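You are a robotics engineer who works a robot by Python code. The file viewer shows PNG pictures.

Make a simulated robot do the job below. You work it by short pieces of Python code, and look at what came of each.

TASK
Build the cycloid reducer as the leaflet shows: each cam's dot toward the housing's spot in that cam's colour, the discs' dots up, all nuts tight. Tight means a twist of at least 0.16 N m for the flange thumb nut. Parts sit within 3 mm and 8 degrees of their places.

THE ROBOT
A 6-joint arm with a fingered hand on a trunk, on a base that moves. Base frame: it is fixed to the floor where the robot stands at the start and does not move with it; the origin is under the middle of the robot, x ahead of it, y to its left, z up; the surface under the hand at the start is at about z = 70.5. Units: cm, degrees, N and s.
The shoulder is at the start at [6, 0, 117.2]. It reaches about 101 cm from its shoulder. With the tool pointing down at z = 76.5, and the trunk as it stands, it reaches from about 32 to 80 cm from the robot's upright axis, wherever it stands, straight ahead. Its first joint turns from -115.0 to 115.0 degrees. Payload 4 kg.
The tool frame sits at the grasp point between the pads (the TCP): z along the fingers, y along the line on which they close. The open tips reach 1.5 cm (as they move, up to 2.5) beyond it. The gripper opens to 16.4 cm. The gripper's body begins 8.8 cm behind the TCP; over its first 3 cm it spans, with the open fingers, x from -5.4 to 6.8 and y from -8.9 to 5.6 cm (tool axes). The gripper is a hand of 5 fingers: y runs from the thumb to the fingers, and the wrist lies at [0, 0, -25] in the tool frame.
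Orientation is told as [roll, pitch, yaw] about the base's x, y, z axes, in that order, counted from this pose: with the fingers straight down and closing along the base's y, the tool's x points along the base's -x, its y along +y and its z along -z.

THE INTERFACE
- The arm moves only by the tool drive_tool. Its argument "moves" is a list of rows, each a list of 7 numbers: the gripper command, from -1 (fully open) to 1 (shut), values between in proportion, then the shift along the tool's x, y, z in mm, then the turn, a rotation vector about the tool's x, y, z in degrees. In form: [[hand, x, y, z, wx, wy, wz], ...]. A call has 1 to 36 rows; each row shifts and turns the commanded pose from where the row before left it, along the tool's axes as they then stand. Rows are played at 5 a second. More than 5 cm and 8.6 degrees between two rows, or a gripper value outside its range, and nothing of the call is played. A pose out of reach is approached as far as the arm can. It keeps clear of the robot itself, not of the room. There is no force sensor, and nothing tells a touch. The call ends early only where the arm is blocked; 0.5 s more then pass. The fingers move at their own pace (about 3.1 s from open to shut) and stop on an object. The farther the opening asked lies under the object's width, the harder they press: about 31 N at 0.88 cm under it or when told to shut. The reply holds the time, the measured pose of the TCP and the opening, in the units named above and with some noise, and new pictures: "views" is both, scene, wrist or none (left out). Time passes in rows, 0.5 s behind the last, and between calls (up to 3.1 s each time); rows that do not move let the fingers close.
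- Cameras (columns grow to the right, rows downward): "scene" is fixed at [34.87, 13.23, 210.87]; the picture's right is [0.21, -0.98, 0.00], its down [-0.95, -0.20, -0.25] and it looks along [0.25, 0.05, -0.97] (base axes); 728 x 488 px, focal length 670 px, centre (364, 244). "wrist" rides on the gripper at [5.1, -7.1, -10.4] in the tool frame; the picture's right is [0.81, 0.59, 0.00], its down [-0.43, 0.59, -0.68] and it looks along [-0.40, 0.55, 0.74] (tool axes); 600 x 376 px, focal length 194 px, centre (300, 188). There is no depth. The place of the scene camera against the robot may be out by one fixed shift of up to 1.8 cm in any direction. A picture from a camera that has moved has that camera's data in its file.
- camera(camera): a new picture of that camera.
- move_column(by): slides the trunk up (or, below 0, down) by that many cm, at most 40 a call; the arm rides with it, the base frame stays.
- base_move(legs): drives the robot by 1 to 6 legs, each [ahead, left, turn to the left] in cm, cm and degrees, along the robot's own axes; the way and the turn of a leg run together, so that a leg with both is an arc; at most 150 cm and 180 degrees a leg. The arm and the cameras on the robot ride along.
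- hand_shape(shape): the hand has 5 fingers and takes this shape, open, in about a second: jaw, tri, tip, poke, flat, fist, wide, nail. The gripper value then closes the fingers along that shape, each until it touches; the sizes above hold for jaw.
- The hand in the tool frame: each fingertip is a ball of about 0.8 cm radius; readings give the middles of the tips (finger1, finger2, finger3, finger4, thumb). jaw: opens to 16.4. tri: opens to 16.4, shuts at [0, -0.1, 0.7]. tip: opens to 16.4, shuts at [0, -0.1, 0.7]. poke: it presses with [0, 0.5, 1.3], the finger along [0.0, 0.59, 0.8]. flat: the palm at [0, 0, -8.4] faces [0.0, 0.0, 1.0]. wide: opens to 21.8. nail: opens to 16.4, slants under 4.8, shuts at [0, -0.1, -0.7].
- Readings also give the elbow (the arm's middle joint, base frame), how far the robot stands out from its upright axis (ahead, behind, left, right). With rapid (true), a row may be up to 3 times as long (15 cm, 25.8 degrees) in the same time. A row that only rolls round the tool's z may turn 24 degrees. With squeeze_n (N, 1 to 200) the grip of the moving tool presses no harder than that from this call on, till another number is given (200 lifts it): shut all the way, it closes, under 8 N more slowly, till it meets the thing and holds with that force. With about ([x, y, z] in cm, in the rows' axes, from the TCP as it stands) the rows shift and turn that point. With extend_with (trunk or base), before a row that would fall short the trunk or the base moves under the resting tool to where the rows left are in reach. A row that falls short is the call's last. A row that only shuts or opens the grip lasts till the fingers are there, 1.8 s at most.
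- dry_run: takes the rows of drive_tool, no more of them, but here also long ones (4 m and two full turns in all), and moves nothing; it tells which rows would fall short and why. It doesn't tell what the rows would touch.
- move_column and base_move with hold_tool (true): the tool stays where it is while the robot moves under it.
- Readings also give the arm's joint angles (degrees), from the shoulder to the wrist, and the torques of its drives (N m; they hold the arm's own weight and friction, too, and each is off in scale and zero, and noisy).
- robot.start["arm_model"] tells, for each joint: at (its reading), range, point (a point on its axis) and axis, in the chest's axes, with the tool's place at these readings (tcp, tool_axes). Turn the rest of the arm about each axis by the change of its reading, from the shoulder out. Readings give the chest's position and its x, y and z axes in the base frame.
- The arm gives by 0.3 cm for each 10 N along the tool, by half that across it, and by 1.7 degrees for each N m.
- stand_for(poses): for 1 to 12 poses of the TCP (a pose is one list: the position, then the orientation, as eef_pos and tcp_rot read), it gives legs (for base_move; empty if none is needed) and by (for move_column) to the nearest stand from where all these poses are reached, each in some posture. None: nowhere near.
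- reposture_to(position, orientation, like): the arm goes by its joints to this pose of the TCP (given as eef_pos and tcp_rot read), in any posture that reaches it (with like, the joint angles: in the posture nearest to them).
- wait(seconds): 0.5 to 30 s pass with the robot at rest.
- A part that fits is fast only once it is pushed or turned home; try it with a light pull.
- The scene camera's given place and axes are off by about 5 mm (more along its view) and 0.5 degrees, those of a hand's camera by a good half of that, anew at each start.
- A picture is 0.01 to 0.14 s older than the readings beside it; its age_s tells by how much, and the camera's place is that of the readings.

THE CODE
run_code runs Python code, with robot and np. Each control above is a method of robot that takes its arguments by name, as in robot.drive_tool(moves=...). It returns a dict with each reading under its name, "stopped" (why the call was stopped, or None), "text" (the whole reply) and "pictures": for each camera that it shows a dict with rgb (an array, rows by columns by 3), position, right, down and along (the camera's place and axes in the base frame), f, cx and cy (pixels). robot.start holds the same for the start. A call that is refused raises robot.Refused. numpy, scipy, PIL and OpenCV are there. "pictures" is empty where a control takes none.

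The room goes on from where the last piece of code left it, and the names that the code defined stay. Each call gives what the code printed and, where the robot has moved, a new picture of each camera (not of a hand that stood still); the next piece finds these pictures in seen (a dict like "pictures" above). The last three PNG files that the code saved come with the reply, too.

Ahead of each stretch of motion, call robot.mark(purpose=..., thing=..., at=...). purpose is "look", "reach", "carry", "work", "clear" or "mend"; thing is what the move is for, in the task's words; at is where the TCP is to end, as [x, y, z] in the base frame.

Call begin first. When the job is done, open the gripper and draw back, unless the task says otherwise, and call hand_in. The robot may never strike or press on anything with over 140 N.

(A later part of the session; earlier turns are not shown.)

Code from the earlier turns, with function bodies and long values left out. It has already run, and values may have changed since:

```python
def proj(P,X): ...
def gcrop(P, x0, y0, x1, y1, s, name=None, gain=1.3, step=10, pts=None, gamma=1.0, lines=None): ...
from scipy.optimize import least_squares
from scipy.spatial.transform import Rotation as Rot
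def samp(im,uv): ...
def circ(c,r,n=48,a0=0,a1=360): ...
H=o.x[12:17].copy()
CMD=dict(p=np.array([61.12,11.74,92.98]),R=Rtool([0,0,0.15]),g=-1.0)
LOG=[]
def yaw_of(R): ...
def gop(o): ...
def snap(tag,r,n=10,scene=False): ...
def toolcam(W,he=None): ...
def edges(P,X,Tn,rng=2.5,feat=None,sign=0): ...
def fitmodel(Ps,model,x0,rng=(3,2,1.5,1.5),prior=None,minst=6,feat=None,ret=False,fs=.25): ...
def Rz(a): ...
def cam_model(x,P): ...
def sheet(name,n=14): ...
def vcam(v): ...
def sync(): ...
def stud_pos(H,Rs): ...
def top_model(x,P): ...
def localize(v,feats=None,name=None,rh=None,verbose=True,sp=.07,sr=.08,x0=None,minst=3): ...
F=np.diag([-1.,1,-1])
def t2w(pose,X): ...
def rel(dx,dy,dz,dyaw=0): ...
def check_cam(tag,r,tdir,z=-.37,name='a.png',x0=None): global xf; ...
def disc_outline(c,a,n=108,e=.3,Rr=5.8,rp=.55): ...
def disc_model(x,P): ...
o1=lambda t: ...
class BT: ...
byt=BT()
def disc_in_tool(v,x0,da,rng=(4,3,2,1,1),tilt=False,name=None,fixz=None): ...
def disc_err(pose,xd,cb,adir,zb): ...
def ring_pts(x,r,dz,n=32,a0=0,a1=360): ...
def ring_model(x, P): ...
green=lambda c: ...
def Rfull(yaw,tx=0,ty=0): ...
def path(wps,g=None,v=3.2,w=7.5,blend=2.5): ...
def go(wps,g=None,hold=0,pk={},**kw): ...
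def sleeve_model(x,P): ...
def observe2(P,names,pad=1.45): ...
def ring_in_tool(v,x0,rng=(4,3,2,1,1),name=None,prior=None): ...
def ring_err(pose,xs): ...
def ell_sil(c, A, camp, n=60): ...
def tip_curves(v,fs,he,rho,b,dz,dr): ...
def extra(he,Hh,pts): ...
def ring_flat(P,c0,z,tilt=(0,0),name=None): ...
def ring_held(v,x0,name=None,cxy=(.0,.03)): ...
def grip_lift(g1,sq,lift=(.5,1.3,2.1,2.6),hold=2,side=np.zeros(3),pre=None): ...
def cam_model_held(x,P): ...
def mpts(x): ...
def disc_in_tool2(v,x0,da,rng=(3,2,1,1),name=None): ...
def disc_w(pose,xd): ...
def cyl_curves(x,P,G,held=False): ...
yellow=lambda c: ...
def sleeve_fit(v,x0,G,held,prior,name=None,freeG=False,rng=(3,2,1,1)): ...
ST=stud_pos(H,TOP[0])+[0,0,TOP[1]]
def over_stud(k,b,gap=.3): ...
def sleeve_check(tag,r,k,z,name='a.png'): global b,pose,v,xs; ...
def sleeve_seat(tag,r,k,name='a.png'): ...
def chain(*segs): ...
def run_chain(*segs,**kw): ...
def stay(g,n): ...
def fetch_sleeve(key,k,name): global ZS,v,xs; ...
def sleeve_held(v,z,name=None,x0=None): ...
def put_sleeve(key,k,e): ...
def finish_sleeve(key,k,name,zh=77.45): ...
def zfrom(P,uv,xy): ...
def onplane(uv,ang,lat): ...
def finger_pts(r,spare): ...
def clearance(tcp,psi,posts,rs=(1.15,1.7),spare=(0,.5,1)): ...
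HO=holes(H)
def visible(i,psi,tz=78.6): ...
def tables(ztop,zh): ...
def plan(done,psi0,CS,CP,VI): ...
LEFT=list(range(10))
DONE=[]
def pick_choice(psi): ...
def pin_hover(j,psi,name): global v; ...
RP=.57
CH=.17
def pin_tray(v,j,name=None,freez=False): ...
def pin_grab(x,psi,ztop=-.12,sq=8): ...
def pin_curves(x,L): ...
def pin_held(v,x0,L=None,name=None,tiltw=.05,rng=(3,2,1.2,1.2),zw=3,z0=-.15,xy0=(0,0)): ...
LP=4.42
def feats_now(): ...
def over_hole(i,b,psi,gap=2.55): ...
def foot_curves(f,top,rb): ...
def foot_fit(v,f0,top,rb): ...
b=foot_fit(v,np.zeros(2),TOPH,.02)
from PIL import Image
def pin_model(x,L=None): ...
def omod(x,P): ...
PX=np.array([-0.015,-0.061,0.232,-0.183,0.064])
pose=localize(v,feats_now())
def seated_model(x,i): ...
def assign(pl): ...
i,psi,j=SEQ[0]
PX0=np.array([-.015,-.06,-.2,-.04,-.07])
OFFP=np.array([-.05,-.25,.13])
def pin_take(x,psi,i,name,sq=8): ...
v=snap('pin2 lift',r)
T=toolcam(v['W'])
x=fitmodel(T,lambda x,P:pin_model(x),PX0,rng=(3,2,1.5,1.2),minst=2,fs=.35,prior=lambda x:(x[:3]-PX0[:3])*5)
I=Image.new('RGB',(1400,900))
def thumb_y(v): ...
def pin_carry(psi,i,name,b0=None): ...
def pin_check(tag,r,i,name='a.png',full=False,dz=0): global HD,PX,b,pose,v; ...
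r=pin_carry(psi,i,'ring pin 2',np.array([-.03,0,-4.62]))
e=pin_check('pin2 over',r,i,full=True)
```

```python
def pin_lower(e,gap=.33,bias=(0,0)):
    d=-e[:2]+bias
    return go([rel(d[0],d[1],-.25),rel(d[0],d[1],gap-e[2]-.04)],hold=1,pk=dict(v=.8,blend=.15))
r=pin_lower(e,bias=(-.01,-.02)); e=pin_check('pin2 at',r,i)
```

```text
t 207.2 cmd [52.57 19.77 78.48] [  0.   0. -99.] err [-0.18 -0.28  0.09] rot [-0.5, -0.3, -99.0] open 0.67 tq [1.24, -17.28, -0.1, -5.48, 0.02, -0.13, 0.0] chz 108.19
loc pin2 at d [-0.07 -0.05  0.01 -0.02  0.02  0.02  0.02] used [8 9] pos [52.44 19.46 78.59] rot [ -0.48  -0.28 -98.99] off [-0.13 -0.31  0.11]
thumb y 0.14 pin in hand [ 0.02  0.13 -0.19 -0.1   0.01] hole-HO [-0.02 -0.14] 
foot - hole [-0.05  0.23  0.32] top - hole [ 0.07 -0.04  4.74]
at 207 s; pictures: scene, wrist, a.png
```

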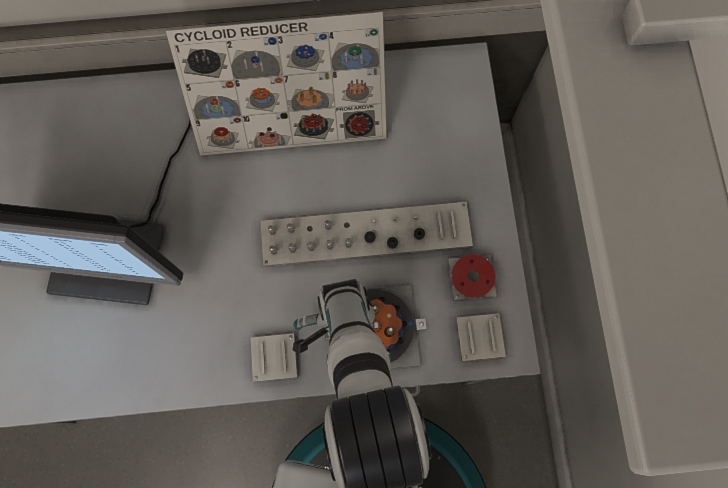

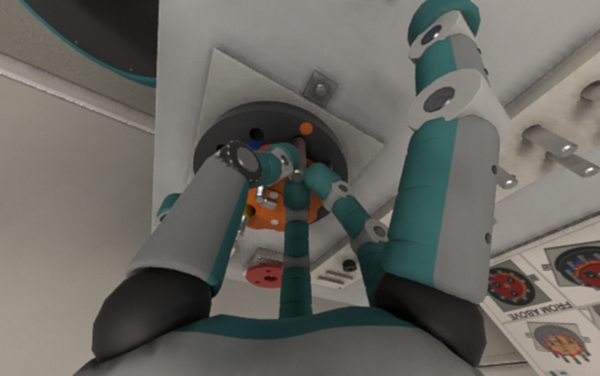

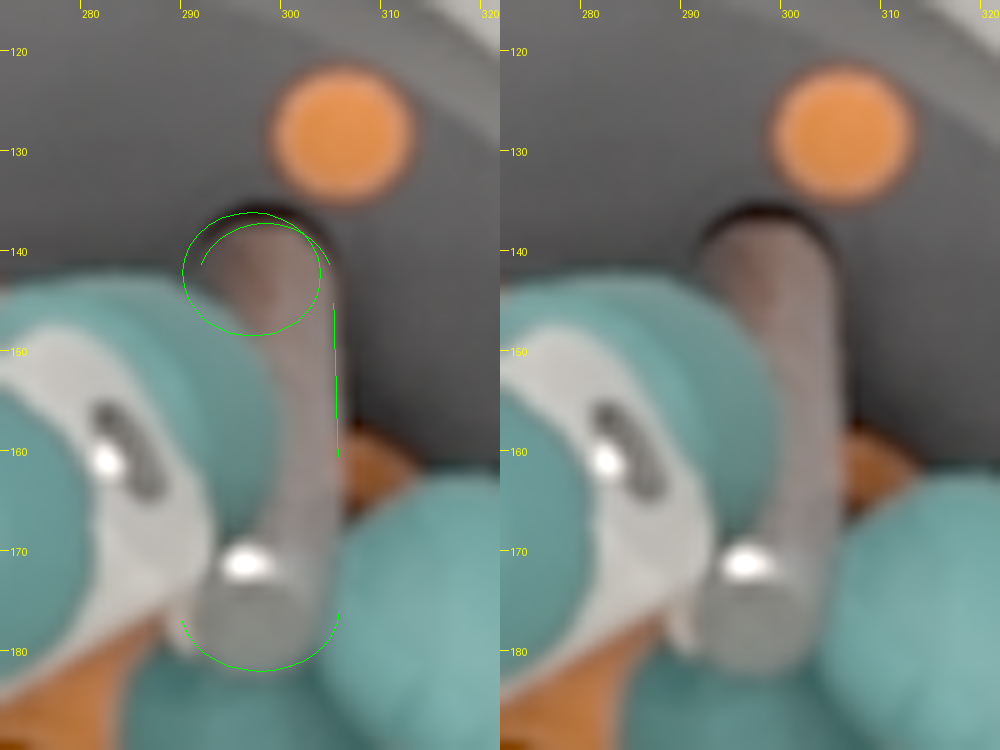

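```python
def hole_arc(P,i,h0,full=False):
    """dark-inside edge of the hole, searched from outside"""
    az=234.5+CMD['yaw']; g=P['rgbf'].mean(2)[...,None]; h=np.array(h0,float)
    a=np.radians(np.linspace(az-55,az+50,18)); U=np.stack([np.cos(a),np.sin(a),0*a],1)
    for rg in (1.5,1.0):
        X=np.r_[h,H[2]]+.6*U; u=proj(P,X); n=proj(P,X+.01*U)-u; n/=np.linalg.norm(n,axis=1)[:,None]
        ts=np.arange(-rg,rg+.01,.1); G=np.array([samp(g,u+n*(t+.5))[:,0]-samp(g,u+n*(t-.5))[:,0] for t in ts])
        k=G.argmax(0); s=G.max(0); q=u+n*ts[k][:,None]; ok=(s>3)&(k>0)&(k<len(ts)-1)
        f=lambda x: np.r_[((proj(P,np.r_[x,H[2]]+.6*U)-q)*n).sum(1)[ok],(x-h0)*6]
        h=least_squares(f,h,loss='cauchy',f_scale=.3).x
    return h,ok.mean()
for t,ii in (('pin over',1),('pin at',1),('pin1 enter',1),('pin1 up',1),('pin2 over',0),('pin2 at',0)):
    kp=CMD['yaw']; CMD['yaw']=yaw_of(byt[t]['cR'])[2]; h,q=hole_arc(vcam(byt[t]),ii,HO[ii][:2]); CMD['yaw']=kp; print(t,h-HO[ii][:2],q)
```

```text
pin over [0. 0.] 1.0
pin at [-0.01  0.03] 1.0
pin1 enter [-0.    0.03] 1.0
pin1 up [-0.04  0.07] 0.8333333333333334
pin2 over [-0.02  0.02] 0.8333333333333334
pin2 at [-0.02  0.04] 0.8333333333333334
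at 207 s; pictures: none, as the robot has not moved
```

```python
def pin_check(tag,r,i,name='a.png',full=False,dz=0):
    """full: hole wholly visible"""
    global b,pose,v,PX,HD
    v=snap(tag,r); pose=localize(v,feats_now()); T=toolcam(v['W']); P=vcam(v)
    th=thumb_y(v); ty=-.06+((th-[280.3,159.4])@[1,1])/2/10.5
    best=None; base=PX0+[0,ty+.06,0,0,(ty+.06)*.6] if full else PX
    for d in sorted({0,dz,dz/2}):
        x0=base+[0,0,d,0,0]
        x=fitmodel(T,lambda x,P:pin_model(x),x0,rng=(2,1.5,1.2) if full else (1.2,1,1),minst=2,fs=.35,prior=lambda x:np.r_[(x[:2]-base[:2])*([2,8] if full else 20),(x[2]-x0[2])*(7 if full else 2)],ret=True)
        X=pin_model(x)[0]; u,n,s=edges(T,X,np.gradient(X,axis=0),1.0,None); sc_=np.median(s)
        if best is None or sc_>best[0]: best=(sc_,x)
    PX=best[1]; b=np.r_[PX[3:5],PX[2]-LP]; az=234.5+CMD['yaw']
    if full: h=fitmodel(P,lambda x,P:[circ([x[0],x[1],HO[i][2]],.6,20)],HO[i][:2],rng=(1.5,1),minst=2,ret=True,prior=lambda x:(x-HO[i][:2])*8); q=1
    else:
        h,q=hole_arc(P,i,HO[i][:2]); h=h-.03*Rz(az)[:2,0]
    e=t2w(pose,b)-np.r_[h,HO[i][2]]; print('thumb y',round(ty,2),'pin in hand',PX,'hole-HO',h-HO[i][:2],round(q,2),'\nfoot - hole',e,'top - hole',t2w(pose,PX[:3])-HO[i])
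    I=Image.new('RGB',(1000,750))
    I.paste(gcrop(T,272,115,322,190,10,None,1.6,gamma=.6,lines=[proj(T,l) for l in pin_model(PX)]+[proj(P,circ(np.r_[h,HO[i][2]],.6,30,0,359))]),(0,0)); I.paste(gcrop(T,272,115,322,190,10,None,1.6,gamma=.6),(500,0)); I.save(name); return e
def pin_enter(e,i,tag,depth=.62):
    d=-e[:2]; z0=PX[2]
    r=run_chain(lambda:path([rel(d[0],d[1],-.05)],v=.5),lambda:path([rel(0,0,-(e[2]+depth)+.05)],v=.4),lambda:stay(1.0,1))
    e=pin_check(tag+' in',r,i,dz=.5); print('slid',PX[2]-z0)
    return e,(e[2]<-.35 and PX[2]-z0<.2)
def pin_release(i,tag,name='b.png'):
    global v,pose
    d=HO[i][:2]-t2w(pose,PX[:3])[:2]
    robot.mark(purpose='clear',thing=tag,at=[HO[i][0],HO[i][1],77.8])
    r=go([rel(d[0]*.7,d[1]*.7,.1)],g=gop(2.3),hold=1,pk=dict(v=.4,blend=.1))
    v=snap(tag+' rel',r); pose=localize(v,feats_now()); P=vcam(v); az=234.5+CMD['yaw']
    m=lambda x,P:[circ(x-[0,0,CH*.6],RP+.02,16,az+100,az+270)]
    xs=fitmodel(P,m,HO[i]+[0,0,3.4],rng=(2,1.5,1),minst=2,prior=lambda x:(x[:2]-HO[i][:2])*30); print('top above housing',xs[2]-H[2])
    gcrop(P,272,120,322,195,9,name,1.6,gamma=.6,lines=[proj(P,m(HO[i]+[0,0,3.4],P)[0])]); DONE.append(i)
e=np.array([-.055,.06,.32])
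e,ok=pin_enter(e,i,'pin2')
if ok: pin_release(i,'ring pin 2')
```

```text
t 208.9 cmd [52.62 19.71 77.54] [  0.   0. -99.] err [-0.23 -0.32  0.46] rot [-0.5, -0.2, -99.0] open 0.77 tq [2.1, -15.64, 0.01, -4.12, -0.02, -0.15, 0.02] chz 108.2
loc pin2 in d [-0.03 -0.01 -0.02 -0.    0.01 -0.    0.03] used [8 9] pos [52.48 19.35 77.92] rot [ -0.47  -0.21 -98.98] off [-0.14 -0.36  0.37]
thumb y 0.16 pin in hand [ 0.07  0.13  0.27 -0.18  0.18] hole-HO [0.02 0.02] 1.0 
foot - hole [0.13 0.02 0.1 ] top - hole [ 0.11 -0.19  4.52]
slid 0.4530720040818972
at 209 s; pictures: scene, wrist, a.png
```

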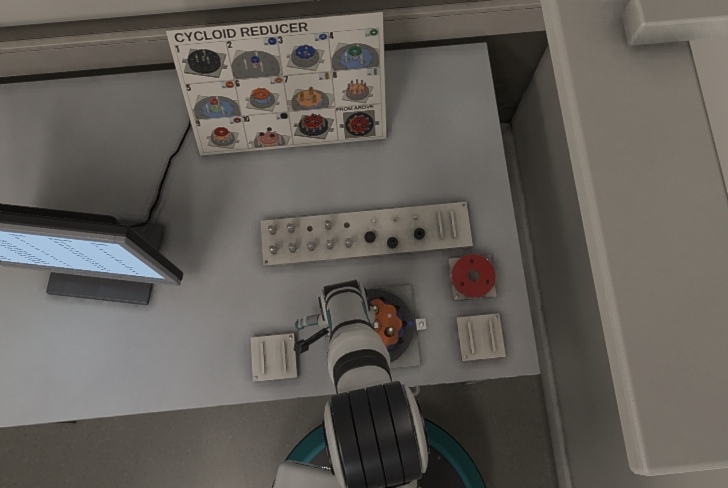

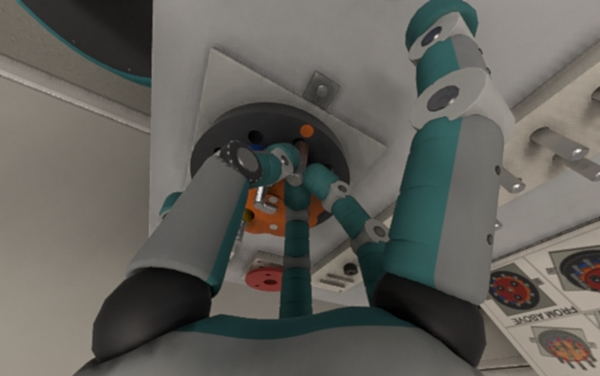

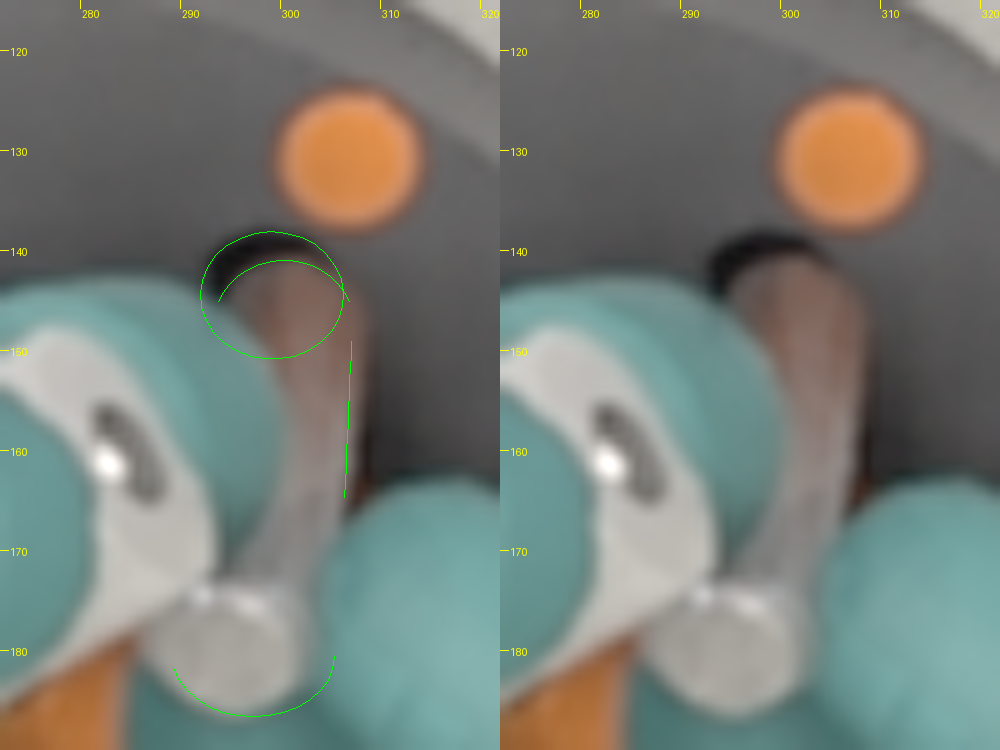

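```python
def pin_refit(x0,zfoot=None,name='a.png',i_=None):
    global PX,b
    T=toolcam(v['W']); P=vcam(v); ii=i if i_ is None else i_
    def prior(x):
        g=x[:2]+(x[3:5]-x[:2])*(x[2]+.65)/LP
        return np.r_[(g-GXY)*8, [] if zfoot is None else [(t2w(pose,np.r_[x[3:5],x[2]-LP])[2]-H[2]-zfoot)*10]]
    PX=fitmodel(T,lambda x,P:pin_model(x),x0,rng=(3,2,1.5,1.2),minst=2,fs=.35,prior=prior); b=np.r_[PX[3:5],PX[2]-LP]
    e=t2w(pose,b)-HO[ii]; print('foot - hole',e,'top - hole',t2w(pose,PX[:3])-HO[ii])
    I=Image.new('RGB',(1000,750))
    I.paste(gcrop(T,272,115,322,190,10,None,1.6,gamma=.6,lines=[proj(T,l) for l in pin_model(PX)]+[proj(P,circ(HO[ii],.6,30,0,359))]),(0,0)); I.paste(gcrop(T,272,115,322,190,10,None,1.6,gamma=.6),(500,0)); I.save(name); return e
GXY=np.array([.01,.13])
e=pin_refit(np.array([.15,.05,.25,-.22,.2]))
```

```text
fit [-0.494, -0.784, 1.369, -0.562, -0.279] n 43 med 0.17 inl 0.81
foot - hole [-0.23  0.49  1.2 ] top - hole [-0.7   0.51  5.63]
at 209 s; pictures: a.png
```

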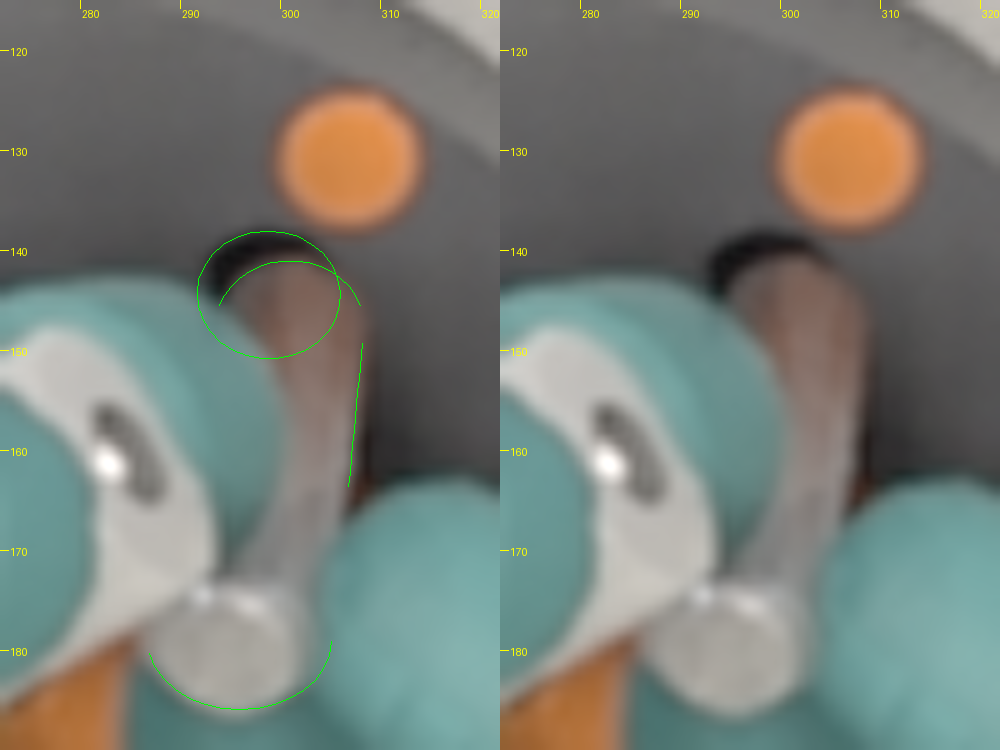

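```python
e=pin_refit(np.array([.15,.05,.2,-.22,.2]),zfoot=0)
print(LOG[-1]['r']['fingertips'])
```

```text
fit [0.179, 0.077, 0.183, -0.276, 0.272] n 41 med 0.32 inl 0.71
foot - hole [0.26 0.12 0.01] top - hole [ 0.04 -0.29  4.44]
[[8.98, -2.93, 0.44], [0.68, 0.88, 0.61], [-0.7, 1.03, 0.62], [-8.92, -2.88, 0.49], [0.0, -1.14, 0.69]]
at 209 s; pictures: a.png
```

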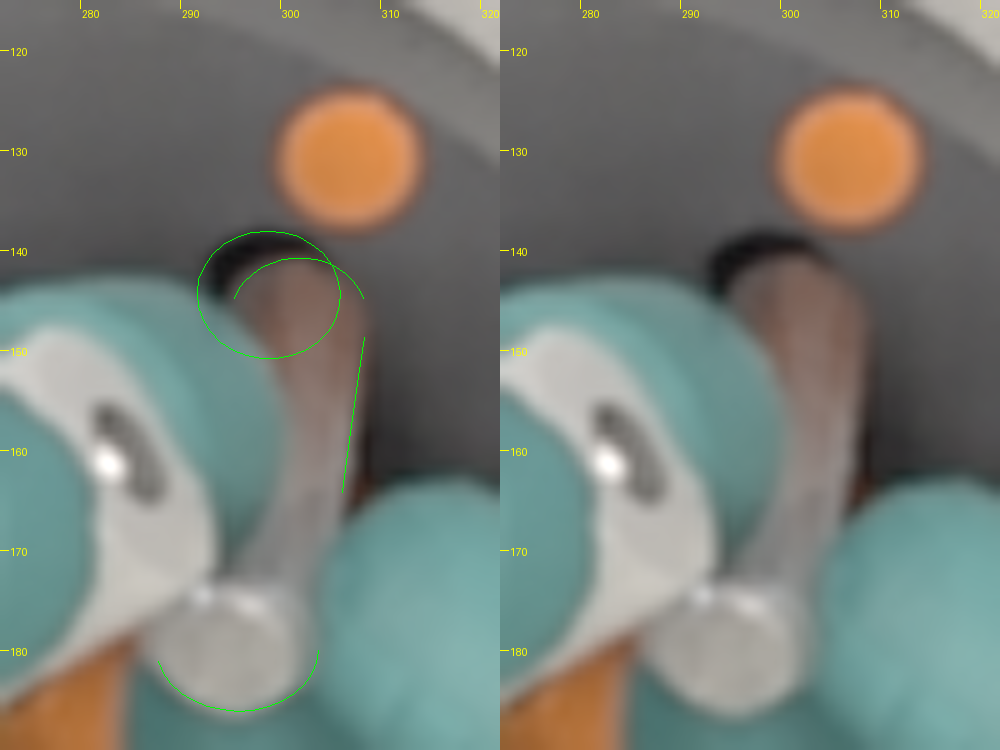

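```python
def foot_wp(df,dlean=(0,0),base=None):
    """waypoint that shifts the pin's foot by df and changes the lean (top toward +x,+y, degrees) about the foot"""
    p,t=(CMD['p'],np.array(CMD['t'],float)) if base is None else (np.array(base[:3]),np.array(base[4:]))
    t2=t+[-dlean[1],dlean[0]]; R1=Rfull(CMD['yaw'],*t)@F; R2=Rfull(CMD['yaw'],*t2)@F
    return (*(p+df+R1@b-R2@b),CMD['yaw'],*t2)
w1=foot_wp(np.array([0,0,.15]),(-.5,2.0)); w2=foot_wp(np.array([-.28,-.1,.12]),(-1,3.0)); print(CMD['p'],np.round(w1,2),np.round(w2,2),(Rfull(-99,*w2[4:])@F)[:,2])
```

```text
[52.62 19.71 77.54] [ 52.59  19.86  77.7  -99.    -2.    -0.5 ] [ 52.27  19.83  77.66 -99.    -3.    -1.  ] [-0.02  0.05  1.  ]
at 209 s; pictures: none, as the robot has not moved
```

```python
robot.mark(purpose='mend',thing='ring pin 2',at=[HO[0][0],HO[0][1],77.8])
r=go([w1,w2],hold=1,pk=dict(v=.12,w=1.5,blend=.05))
e=pin_check('pin2 drag',r,i)
```

```text
t 210.6 cmd [52.27 19.83 77.66] [  1.46  -2.81 -99.04] err [-0.17 -0.28  0.08] rot [1.4, -2.8, -99.1] open 0.76 tq [1.52, -16.59, 0.49, -4.45, 0.01, 0.06, 0.1] chz 108.19
loc pin2 drag d [ 0.01  0.02  0.05 -0.01  0.01  0.01  0.03] used [8 9] pos [52.25 19.49 77.87] rot [  1.37  -2.77 -99.11] off [-0.02 -0.34  0.21]
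thumb y 0.16 pin in hand [ 0.31  0.07  0.06 -0.2   0.42] hole-HO [0.01 0.  ] 0.89 
foot - hole [ 0.26 -0.06 -0.14] top - hole [-0.22 -0.27  4.29]
at 211 s; pictures: scene, wrist, a.png
```

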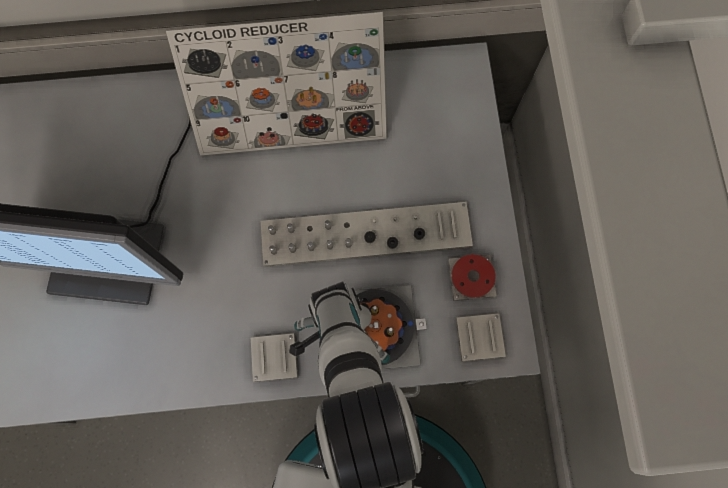

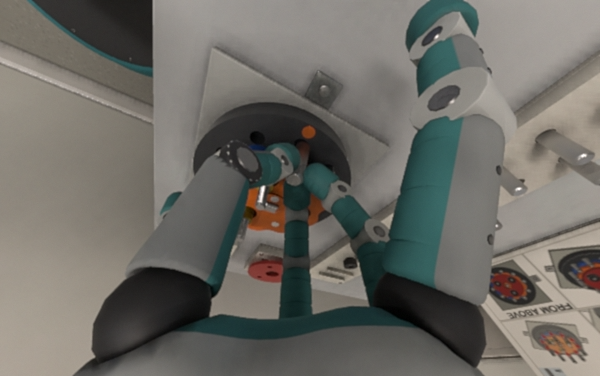

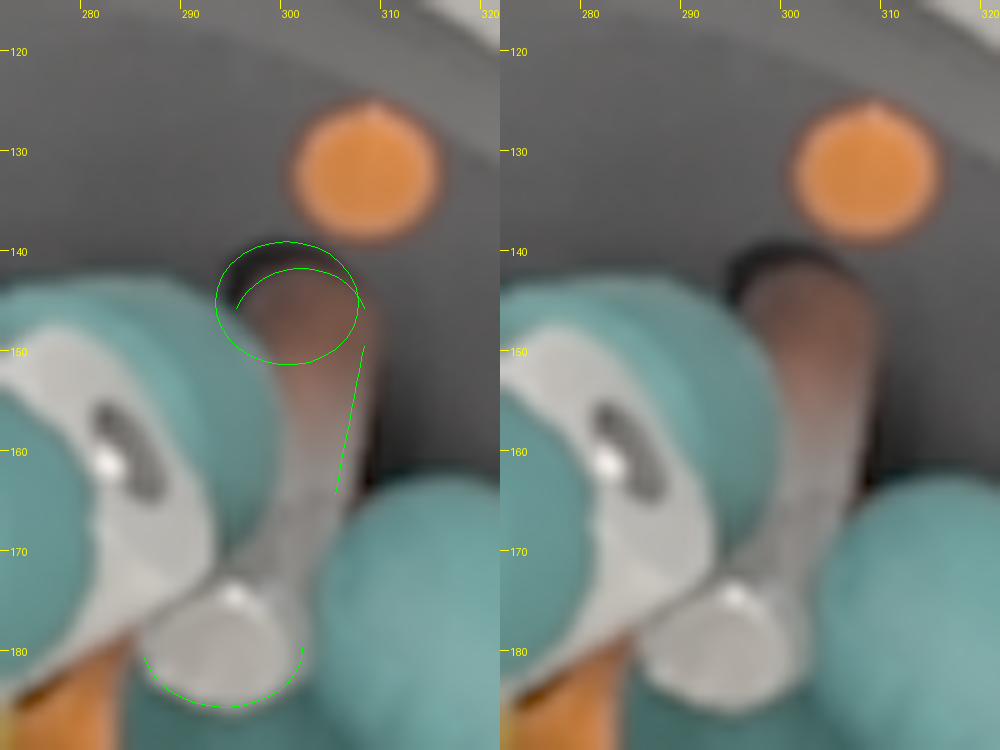

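```python
def pin_model(x,L=None):
    L=LP if L is None else L
    top=x[:3]; f=np.r_[x[3:5],x[2]-L]; ax=(top-f)/np.linalg.norm(top-f); az=234.5
    Rr=Rot.from_rotvec(np.cross([0,0,1],ax)).as_matrix(); o=np.zeros(3)
    return [top+circ(o-[0,0,CH*.6],RV-.04,16,az+100,az+270)@Rr.T, f+circ(o+[0,0,CHF],RV,16,az-70,az+70)@Rr.T, f+(Rz(az-87)@[RV,0,0]+np.linspace(.5,2.6,12)[:,None]*[0,0,1])@Rr.T]
keep=(v,pose,PX.copy(),GXY.copy())
for RV,CHF in ((.57,.17),(.61,.17),(.63,.2)):
    print('RV',RV)
    for t,ii,g,x0 in (('pin1 up',1,(-.03,-.06),[-.02,-.06,.15,-.15,.06]),('pin2 in',0,(.01,.13),[.18,.08,.18,-.27,.27]),('pin2 drag',0,(.01,.13),[.2,.03,.2,-.25,.35])):
        v=byt[t]; pose=v['pose']; GXY=np.array(g); pin_refit(np.array(x0),zfoot=-.02,i_=ii,name='a.png' if t=='pin2 drag' else 'b.png')
```

```text
RV 0.57
fit [-0.066, 0.057, 0.108, -0.117, 0.043] n 37 med 0.18 inl 0.89
foot - hole [-0.01 -0.   -0.02] top - hole [ 0.   -0.04  4.4 ]
fit [0.272, 0.072, 0.152, -0.242, 0.276] n 46 med 0.25 inl 0.67
foot - hole [ 0.26  0.08 -0.02] top - hole [ 0.02 -0.38  4.41]
fit [0.281, -0.029, 0.192, -0.282, 0.394] n 43 med 0.17 inl 0.79
foot - hole [ 0.25  0.04 -0.02] top - hole [-0.32 -0.22  4.41]
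RV 0.61
fit [-0.053, -0.048, 0.122, -0.072, 0.043] n 44 med 0.25 inl 0.77
foot - hole [-0.02 -0.05 -0.  ] top - hole [-0.1  -0.03  4.42]
fit [0.215, 0.057, 0.155, -0.203, 0.314] n 44 med 0.2 inl 0.86
foot - hole [ 0.29  0.04 -0.02] top - hole [ 0.01 -0.32  4.41]
fit [0.228, -0.068, 0.193, -0.244, 0.447] n 46 med 0.22 inl 0.85
foot - hole [ 0.3  -0.01 -0.01] top - hole [-0.35 -0.17  4.41]
RV 0.63
fit [-0.057, -0.067, 0.111, -0.053, 0.039] n 43 med 0.18 inl 0.88
foot - hole [-0.03 -0.06 -0.01] top - hole [-0.12 -0.02  4.41]
fit [0.195, 0.039, 0.15, -0.174, 0.319] n 44 med 0.2 inl 0.86
foot - hole [ 0.29  0.01 -0.02] top - hole [-0.  -0.3  4.4]
fit [0.206, -0.089, 0.19, -0.226, 0.453] n 44 med 0.21 inl 0.93
foot - hole [ 0.3  -0.03 -0.01] top - hole [-0.37 -0.14  4.41]
at 211 s; pictures: b.png, a.png
```

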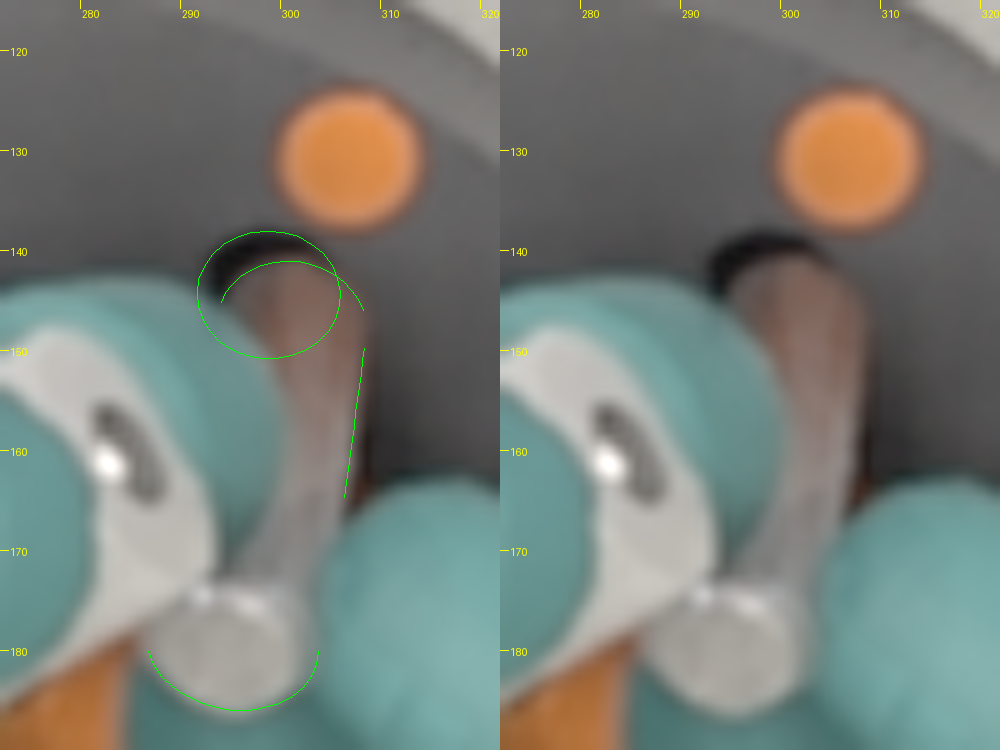

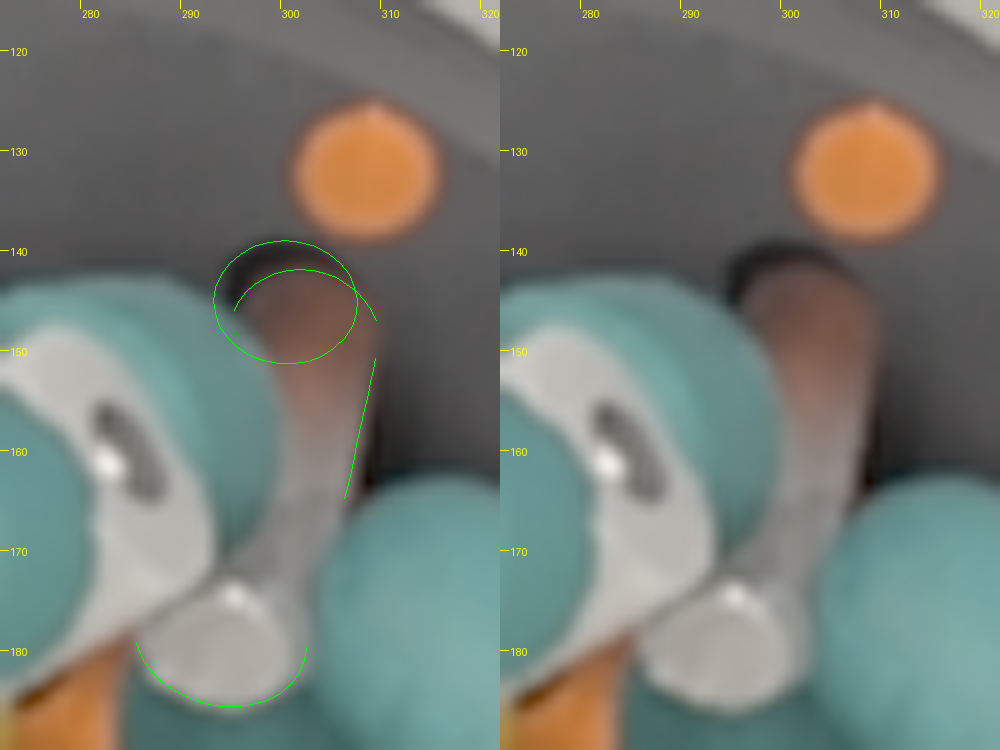

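```python
RV,CHF=.62,.17
v,pose=byt['pin2 drag'],byt['pin2 drag']['pose']; GXY=np.array([.01,.13])
r=go([(52.54,19.84,77.68,-99,0,0)],pk=dict(v=.15,w=1.5))
v=snap('pin2 upright',r); pose=localize(v,feats_now()); e=pin_refit(np.array([.07,.08,.19,-.08,.3]),zfoot=-.01)
```

```text
t 212.0 cmd [52.54 19.84 77.68] [  0.   0. -99.] err [-0.24 -0.36  0.28] rot [0.0, 0.0, -99.0] open 0.56 tq [1.66, -16.61, 0.02, -4.04, 0.09, -0.17, 0.07] chz 108.19
loc pin2 upright d [-0.07  0.03  0.01 -0.01  0.02  0.    0.03] used [8 9] pos [52.34 19.5  77.94] rot [ -0.06  -0.01 -99.03] off [-0.2  -0.34  0.26]
fit [0.036, -0.219, 0.403, -0.079, 0.348] n 44 med 0.18 inl 0.91
foot - hole [0.2  0.07 0.25] top - hole [-0.37  0.05  4.68]
at 212 s; pictures: scene, wrist, a.png
```

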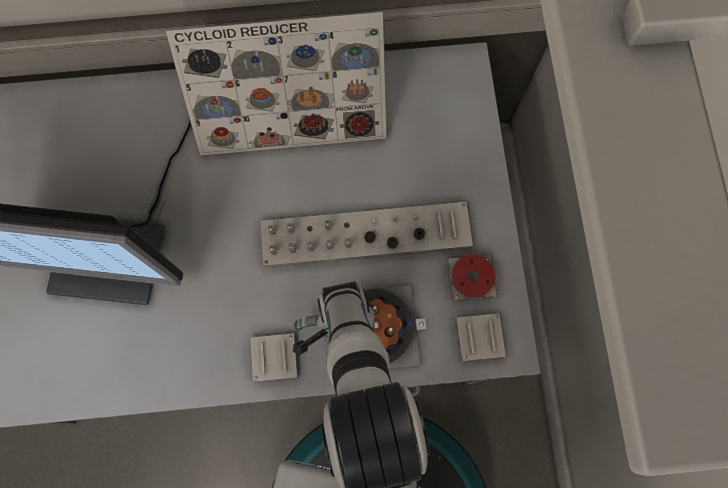

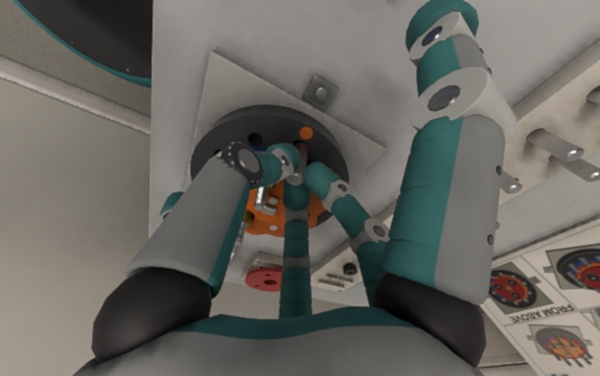

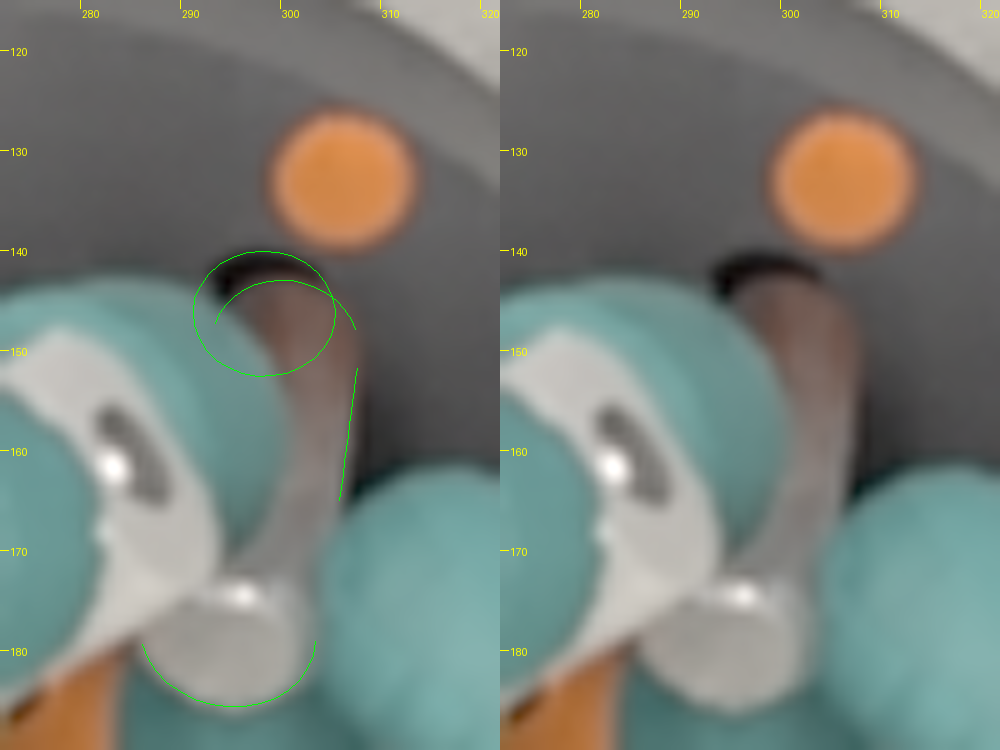

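```python
def pin_refit(x0,zfoot=None,name='a.png',i_=None):
    global PX,b
    T=toolcam(v['W']); P=vcam(v); ii=i if i_ is None else i_
    def full(y):
        if zfoot is None: return y
        q=np.r_[y[2:4],-4.3]; z=-4.3+(H[2]+zfoot-t2w(pose,q)[2]); return np.r_[y[:2],z+LP,y[2:4]]
    def prior(y):
        x=full(y); g=x[:2]+(x[3:5]-x[:2])*(x[2]+.65)/LP
        return (g-GXY)*4
    PX=full(fitmodel(T,lambda y,P:pin_model(full(y)),x0 if zfoot is None else x0[[0,1,3,4]],rng=(3,2,1.5,1.2),minst=2,fs=.35,prior=prior)); b=np.r_[PX[3:5],PX[2]-LP]
    e=t2w(pose,b)-HO[ii]; print('PX',PX,'foot - hole',e,'top - hole',t2w(pose,PX[:3])-HO[ii])
    I=Image.new('RGB',(1000,750))
    I.paste(gcrop(T,272,115,322,190,10,None,1.6,gamma=.6,lines=[proj(T,l) for l in pin_model(PX)]+[proj(P,circ(HO[ii],.6,30,0,359))]),(0,0)); I.paste(gcrop(T,272,115,322,190,10,None,1.6,gamma=.6),(500,0)); I.save(name); return e
e=pin_refit(np.array([.15,0,.19,-.05,.4]),zfoot=-.01)
ln=np.degrees((t2w(pose,PX[:3])-t2w(pose,b))[:2]/LP); print('lean',ln)
df=np.r_[-e[:2]-[.02,.05]+[-.05,0],.07]; dl=np.array([-2.5,0])-ln; print(df,dl,np.round(foot_wp(df,dl),2))
```

```text
fit [0.196, -0.023, -0.014, 0.466] n 44 med 0.25 inl 0.89
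PX [ 0.2  -0.02  0.14 -0.01  0.47] foot - hole [ 0.31 -0.01 -0.01] top - hole [-0.2  -0.14  4.41]
lean [-6.63 -1.7 ]
[-0.38 -0.04  0.07] [4.13 1.7 ] [ 52.47  19.93  77.77 -99.    -1.7    4.13]
at 212 s; pictures: a.png
```

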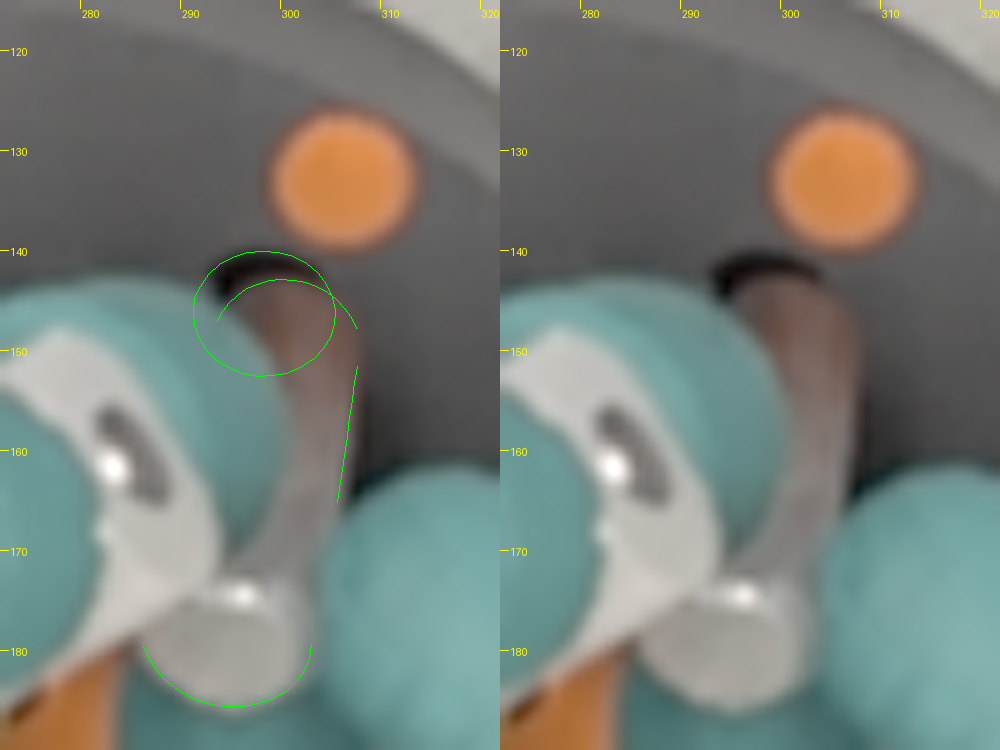

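```python
w1=foot_wp(df,dl)
r=run_chain(lambda:stay(1.0,2),lambda:path([w1],v=.12,w=1.2),lambda:stay(1.0,1),squeeze_n=20)
v=snap('pin2 swing',r); pose=localize(v,feats_now()); e=pin_refit(PX.copy(),zfoot=-.02); print(r['fingertips'])
```

```text
t 214.3 cmd [52.47 19.93 77.77] [ -3.81  -2.32 -98.92] err [-0.27 -0.33  0.1 ] rot [-3.9, -2.1, -98.9] open 0.7 tq [1.01, -18.17, 0.17, -4.97, -0.03, 0.19, 0.2] chz 108.19
loc pin2 swing d [-0.01 -0.02  0.06 -0.01  0.01  0.01  0.02] used [8 9] pos [52.32 19.59 77.89] rot [ -3.92  -2.13 -98.92] off [-0.15 -0.34  0.12]
fit [0.227, 0.082, -0.044, 0.373] n 41 med 0.1 inl 0.88
PX [ 0.23  0.08  0.19 -0.04  0.37] foot - hole [-0.11  0.01 -0.02] top - hole [-0.12 -0.1   4.42]
[[8.88, -2.92, 0.54], [0.62, 0.86, 0.54], [-0.73, 0.9, 0.59], [-8.86, -2.91, 0.45], [0.01, -0.95, 0.55]]
at 214 s; pictures: scene, wrist, a.png
```

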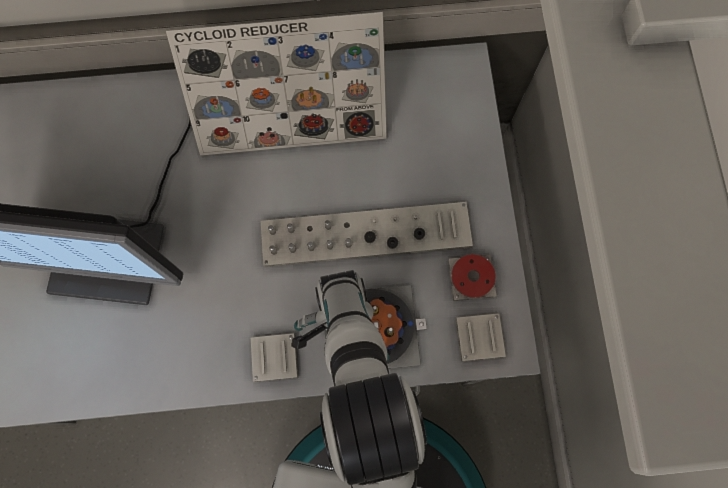

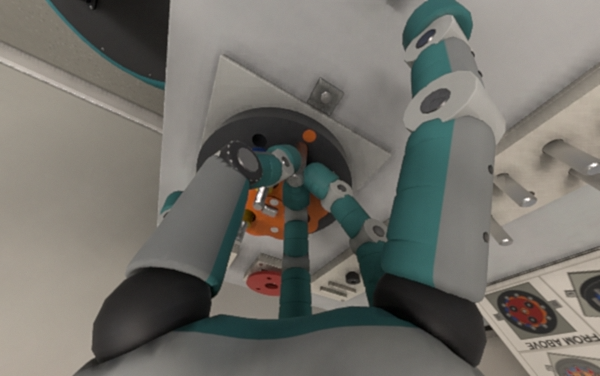

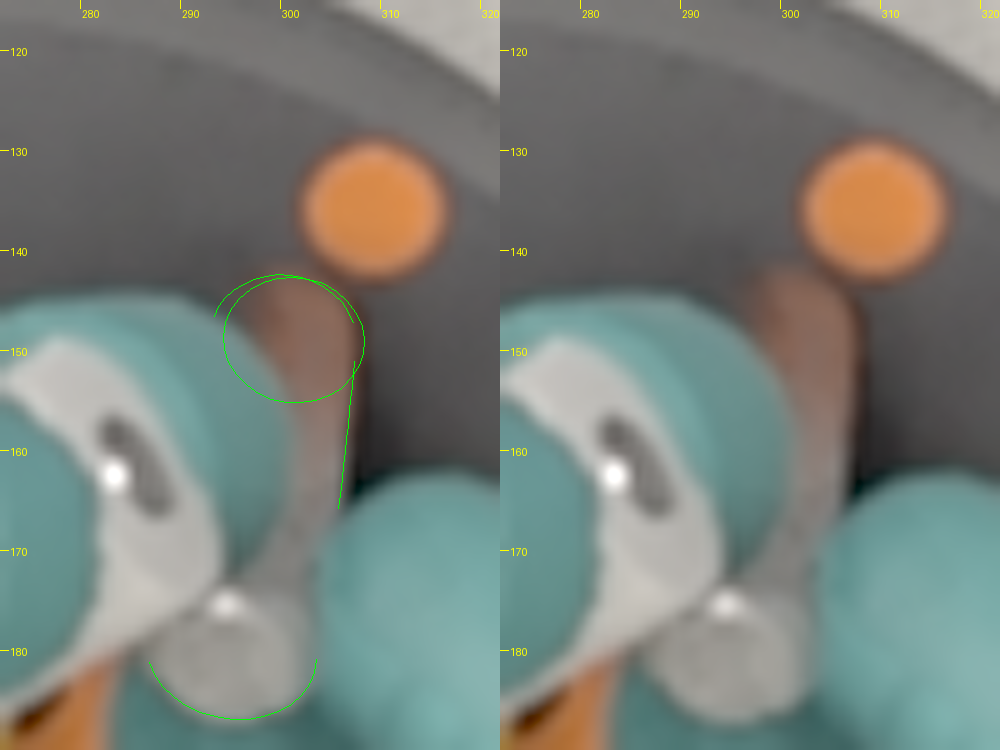

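```python
z0=PX[2]
r=go([rel(.03,-.02,-.1),rel(.1,-.06,-.22)],hold=1,pk=dict(v=.06,blend=.02))
v=snap('pin2 slide',r); pose=localize(v,feats_now()); zz=t2w(pose,b)[2]-H[2]; print('foot z if rigid',zz); e=pin_refit(PX.copy(),zfoot=zz)
```

```text
t 216.4 cmd [52.57 19.87 77.55] [ -3.81  -2.32 -98.92] err [-0.21 -0.35  0.19] rot [-3.9, -2.3, -98.8] open 0.78 tq [1.56, -17.74, -0.03, -4.74, -0.01, 0.22, 0.08] chz 108.19
loc pin2 slide d [-0.06 -0.03  0.03 -0.01  0.01  0.01  0.02] used [8 9] pos [52.44 19.51 77.71] rot [ -3.87  -2.23 -98.85] off [-0.13 -0.36  0.16]
foot z if rigid -0.20043230188862537
fit [0.218, 0.07, -0.016, 0.459] n 43 med 0.16 inl 0.88
PX [ 0.22  0.07  0.19 -0.02  0.46] foot - hole [ 0.1  -0.12 -0.2 ] top - hole [-0.   -0.16  4.24]
at 216 s; pictures: scene, wrist, a.png
```

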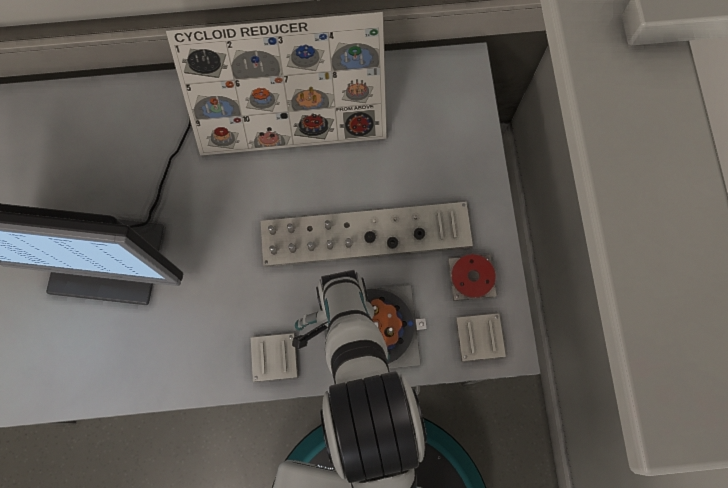

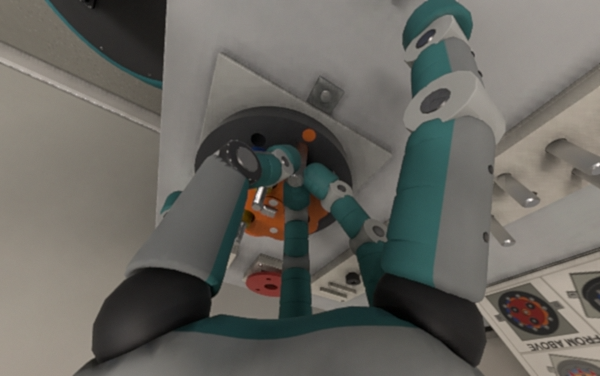

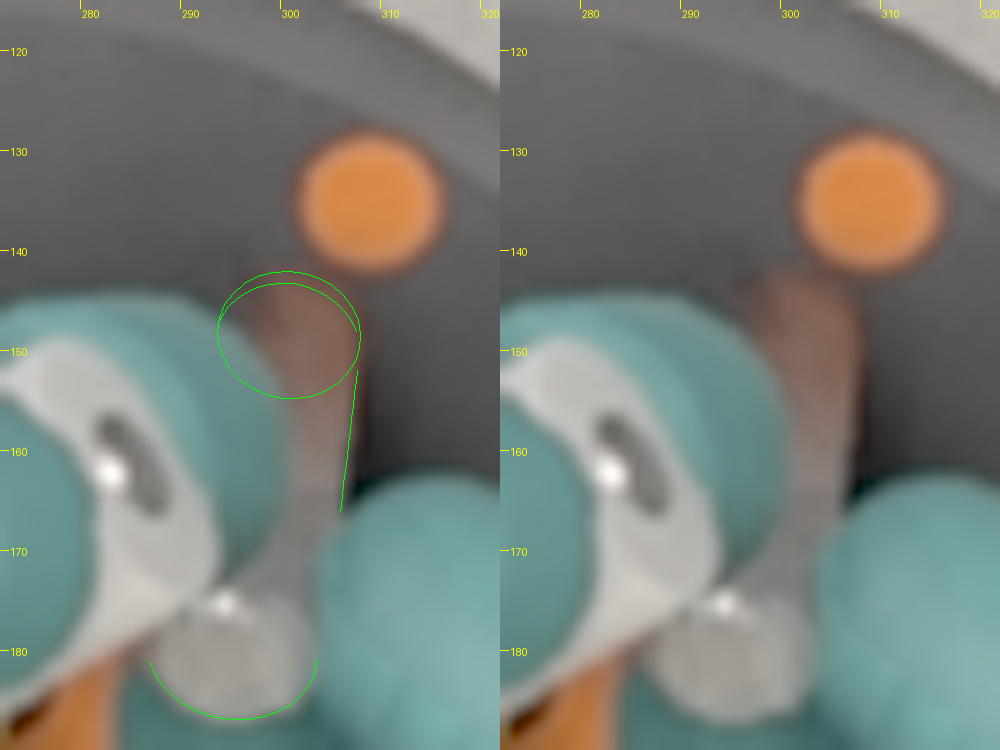

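```python
robot.mark(purpose='carry',thing='ring pin 2',at=[HO[0][0],HO[0][1],77.4])
r=go([rel(0,.08,-.3)],hold=1,pk=dict(v=.2))
v=snap('pin2 deep',r); pose=localize(v,feats_now()); zz=t2w(pose,b)[2]-H[2]; print('foot z if rigid',zz); e=pin_refit(PX.copy(),zfoot=zz)
```

```text
t 217.9 cmd [52.57 19.95 77.25] [ -3.81  -2.32 -98.92] err [-0.27 -0.32  0.13] rot [-3.9, -2.3, -98.8] open 0.71 tq [1.21, -18.04, 0.37, -4.94, 0.17, 0.11, -0.04] chz 108.19
loc pin2 deep d [ 0.   -0.01  0.01 -0.01  0.01  0.01  0.02] used [8 9] pos [52.45 19.58 77.42] rot [ -3.85  -2.23 -98.84] off [-0.12 -0.37  0.17]
foot z if rigid -0.4896100477595695
fit [0.204, 0.001, 0.127, 0.579] n 41 med 0.16 inl 0.88
PX [0.2  0.   0.19 0.13 0.58] foot - hole [ 0.2  -0.21 -0.49] top - hole [-0.06 -0.07  3.96]
at 218 s; pictures: scene, wrist, a.png
```

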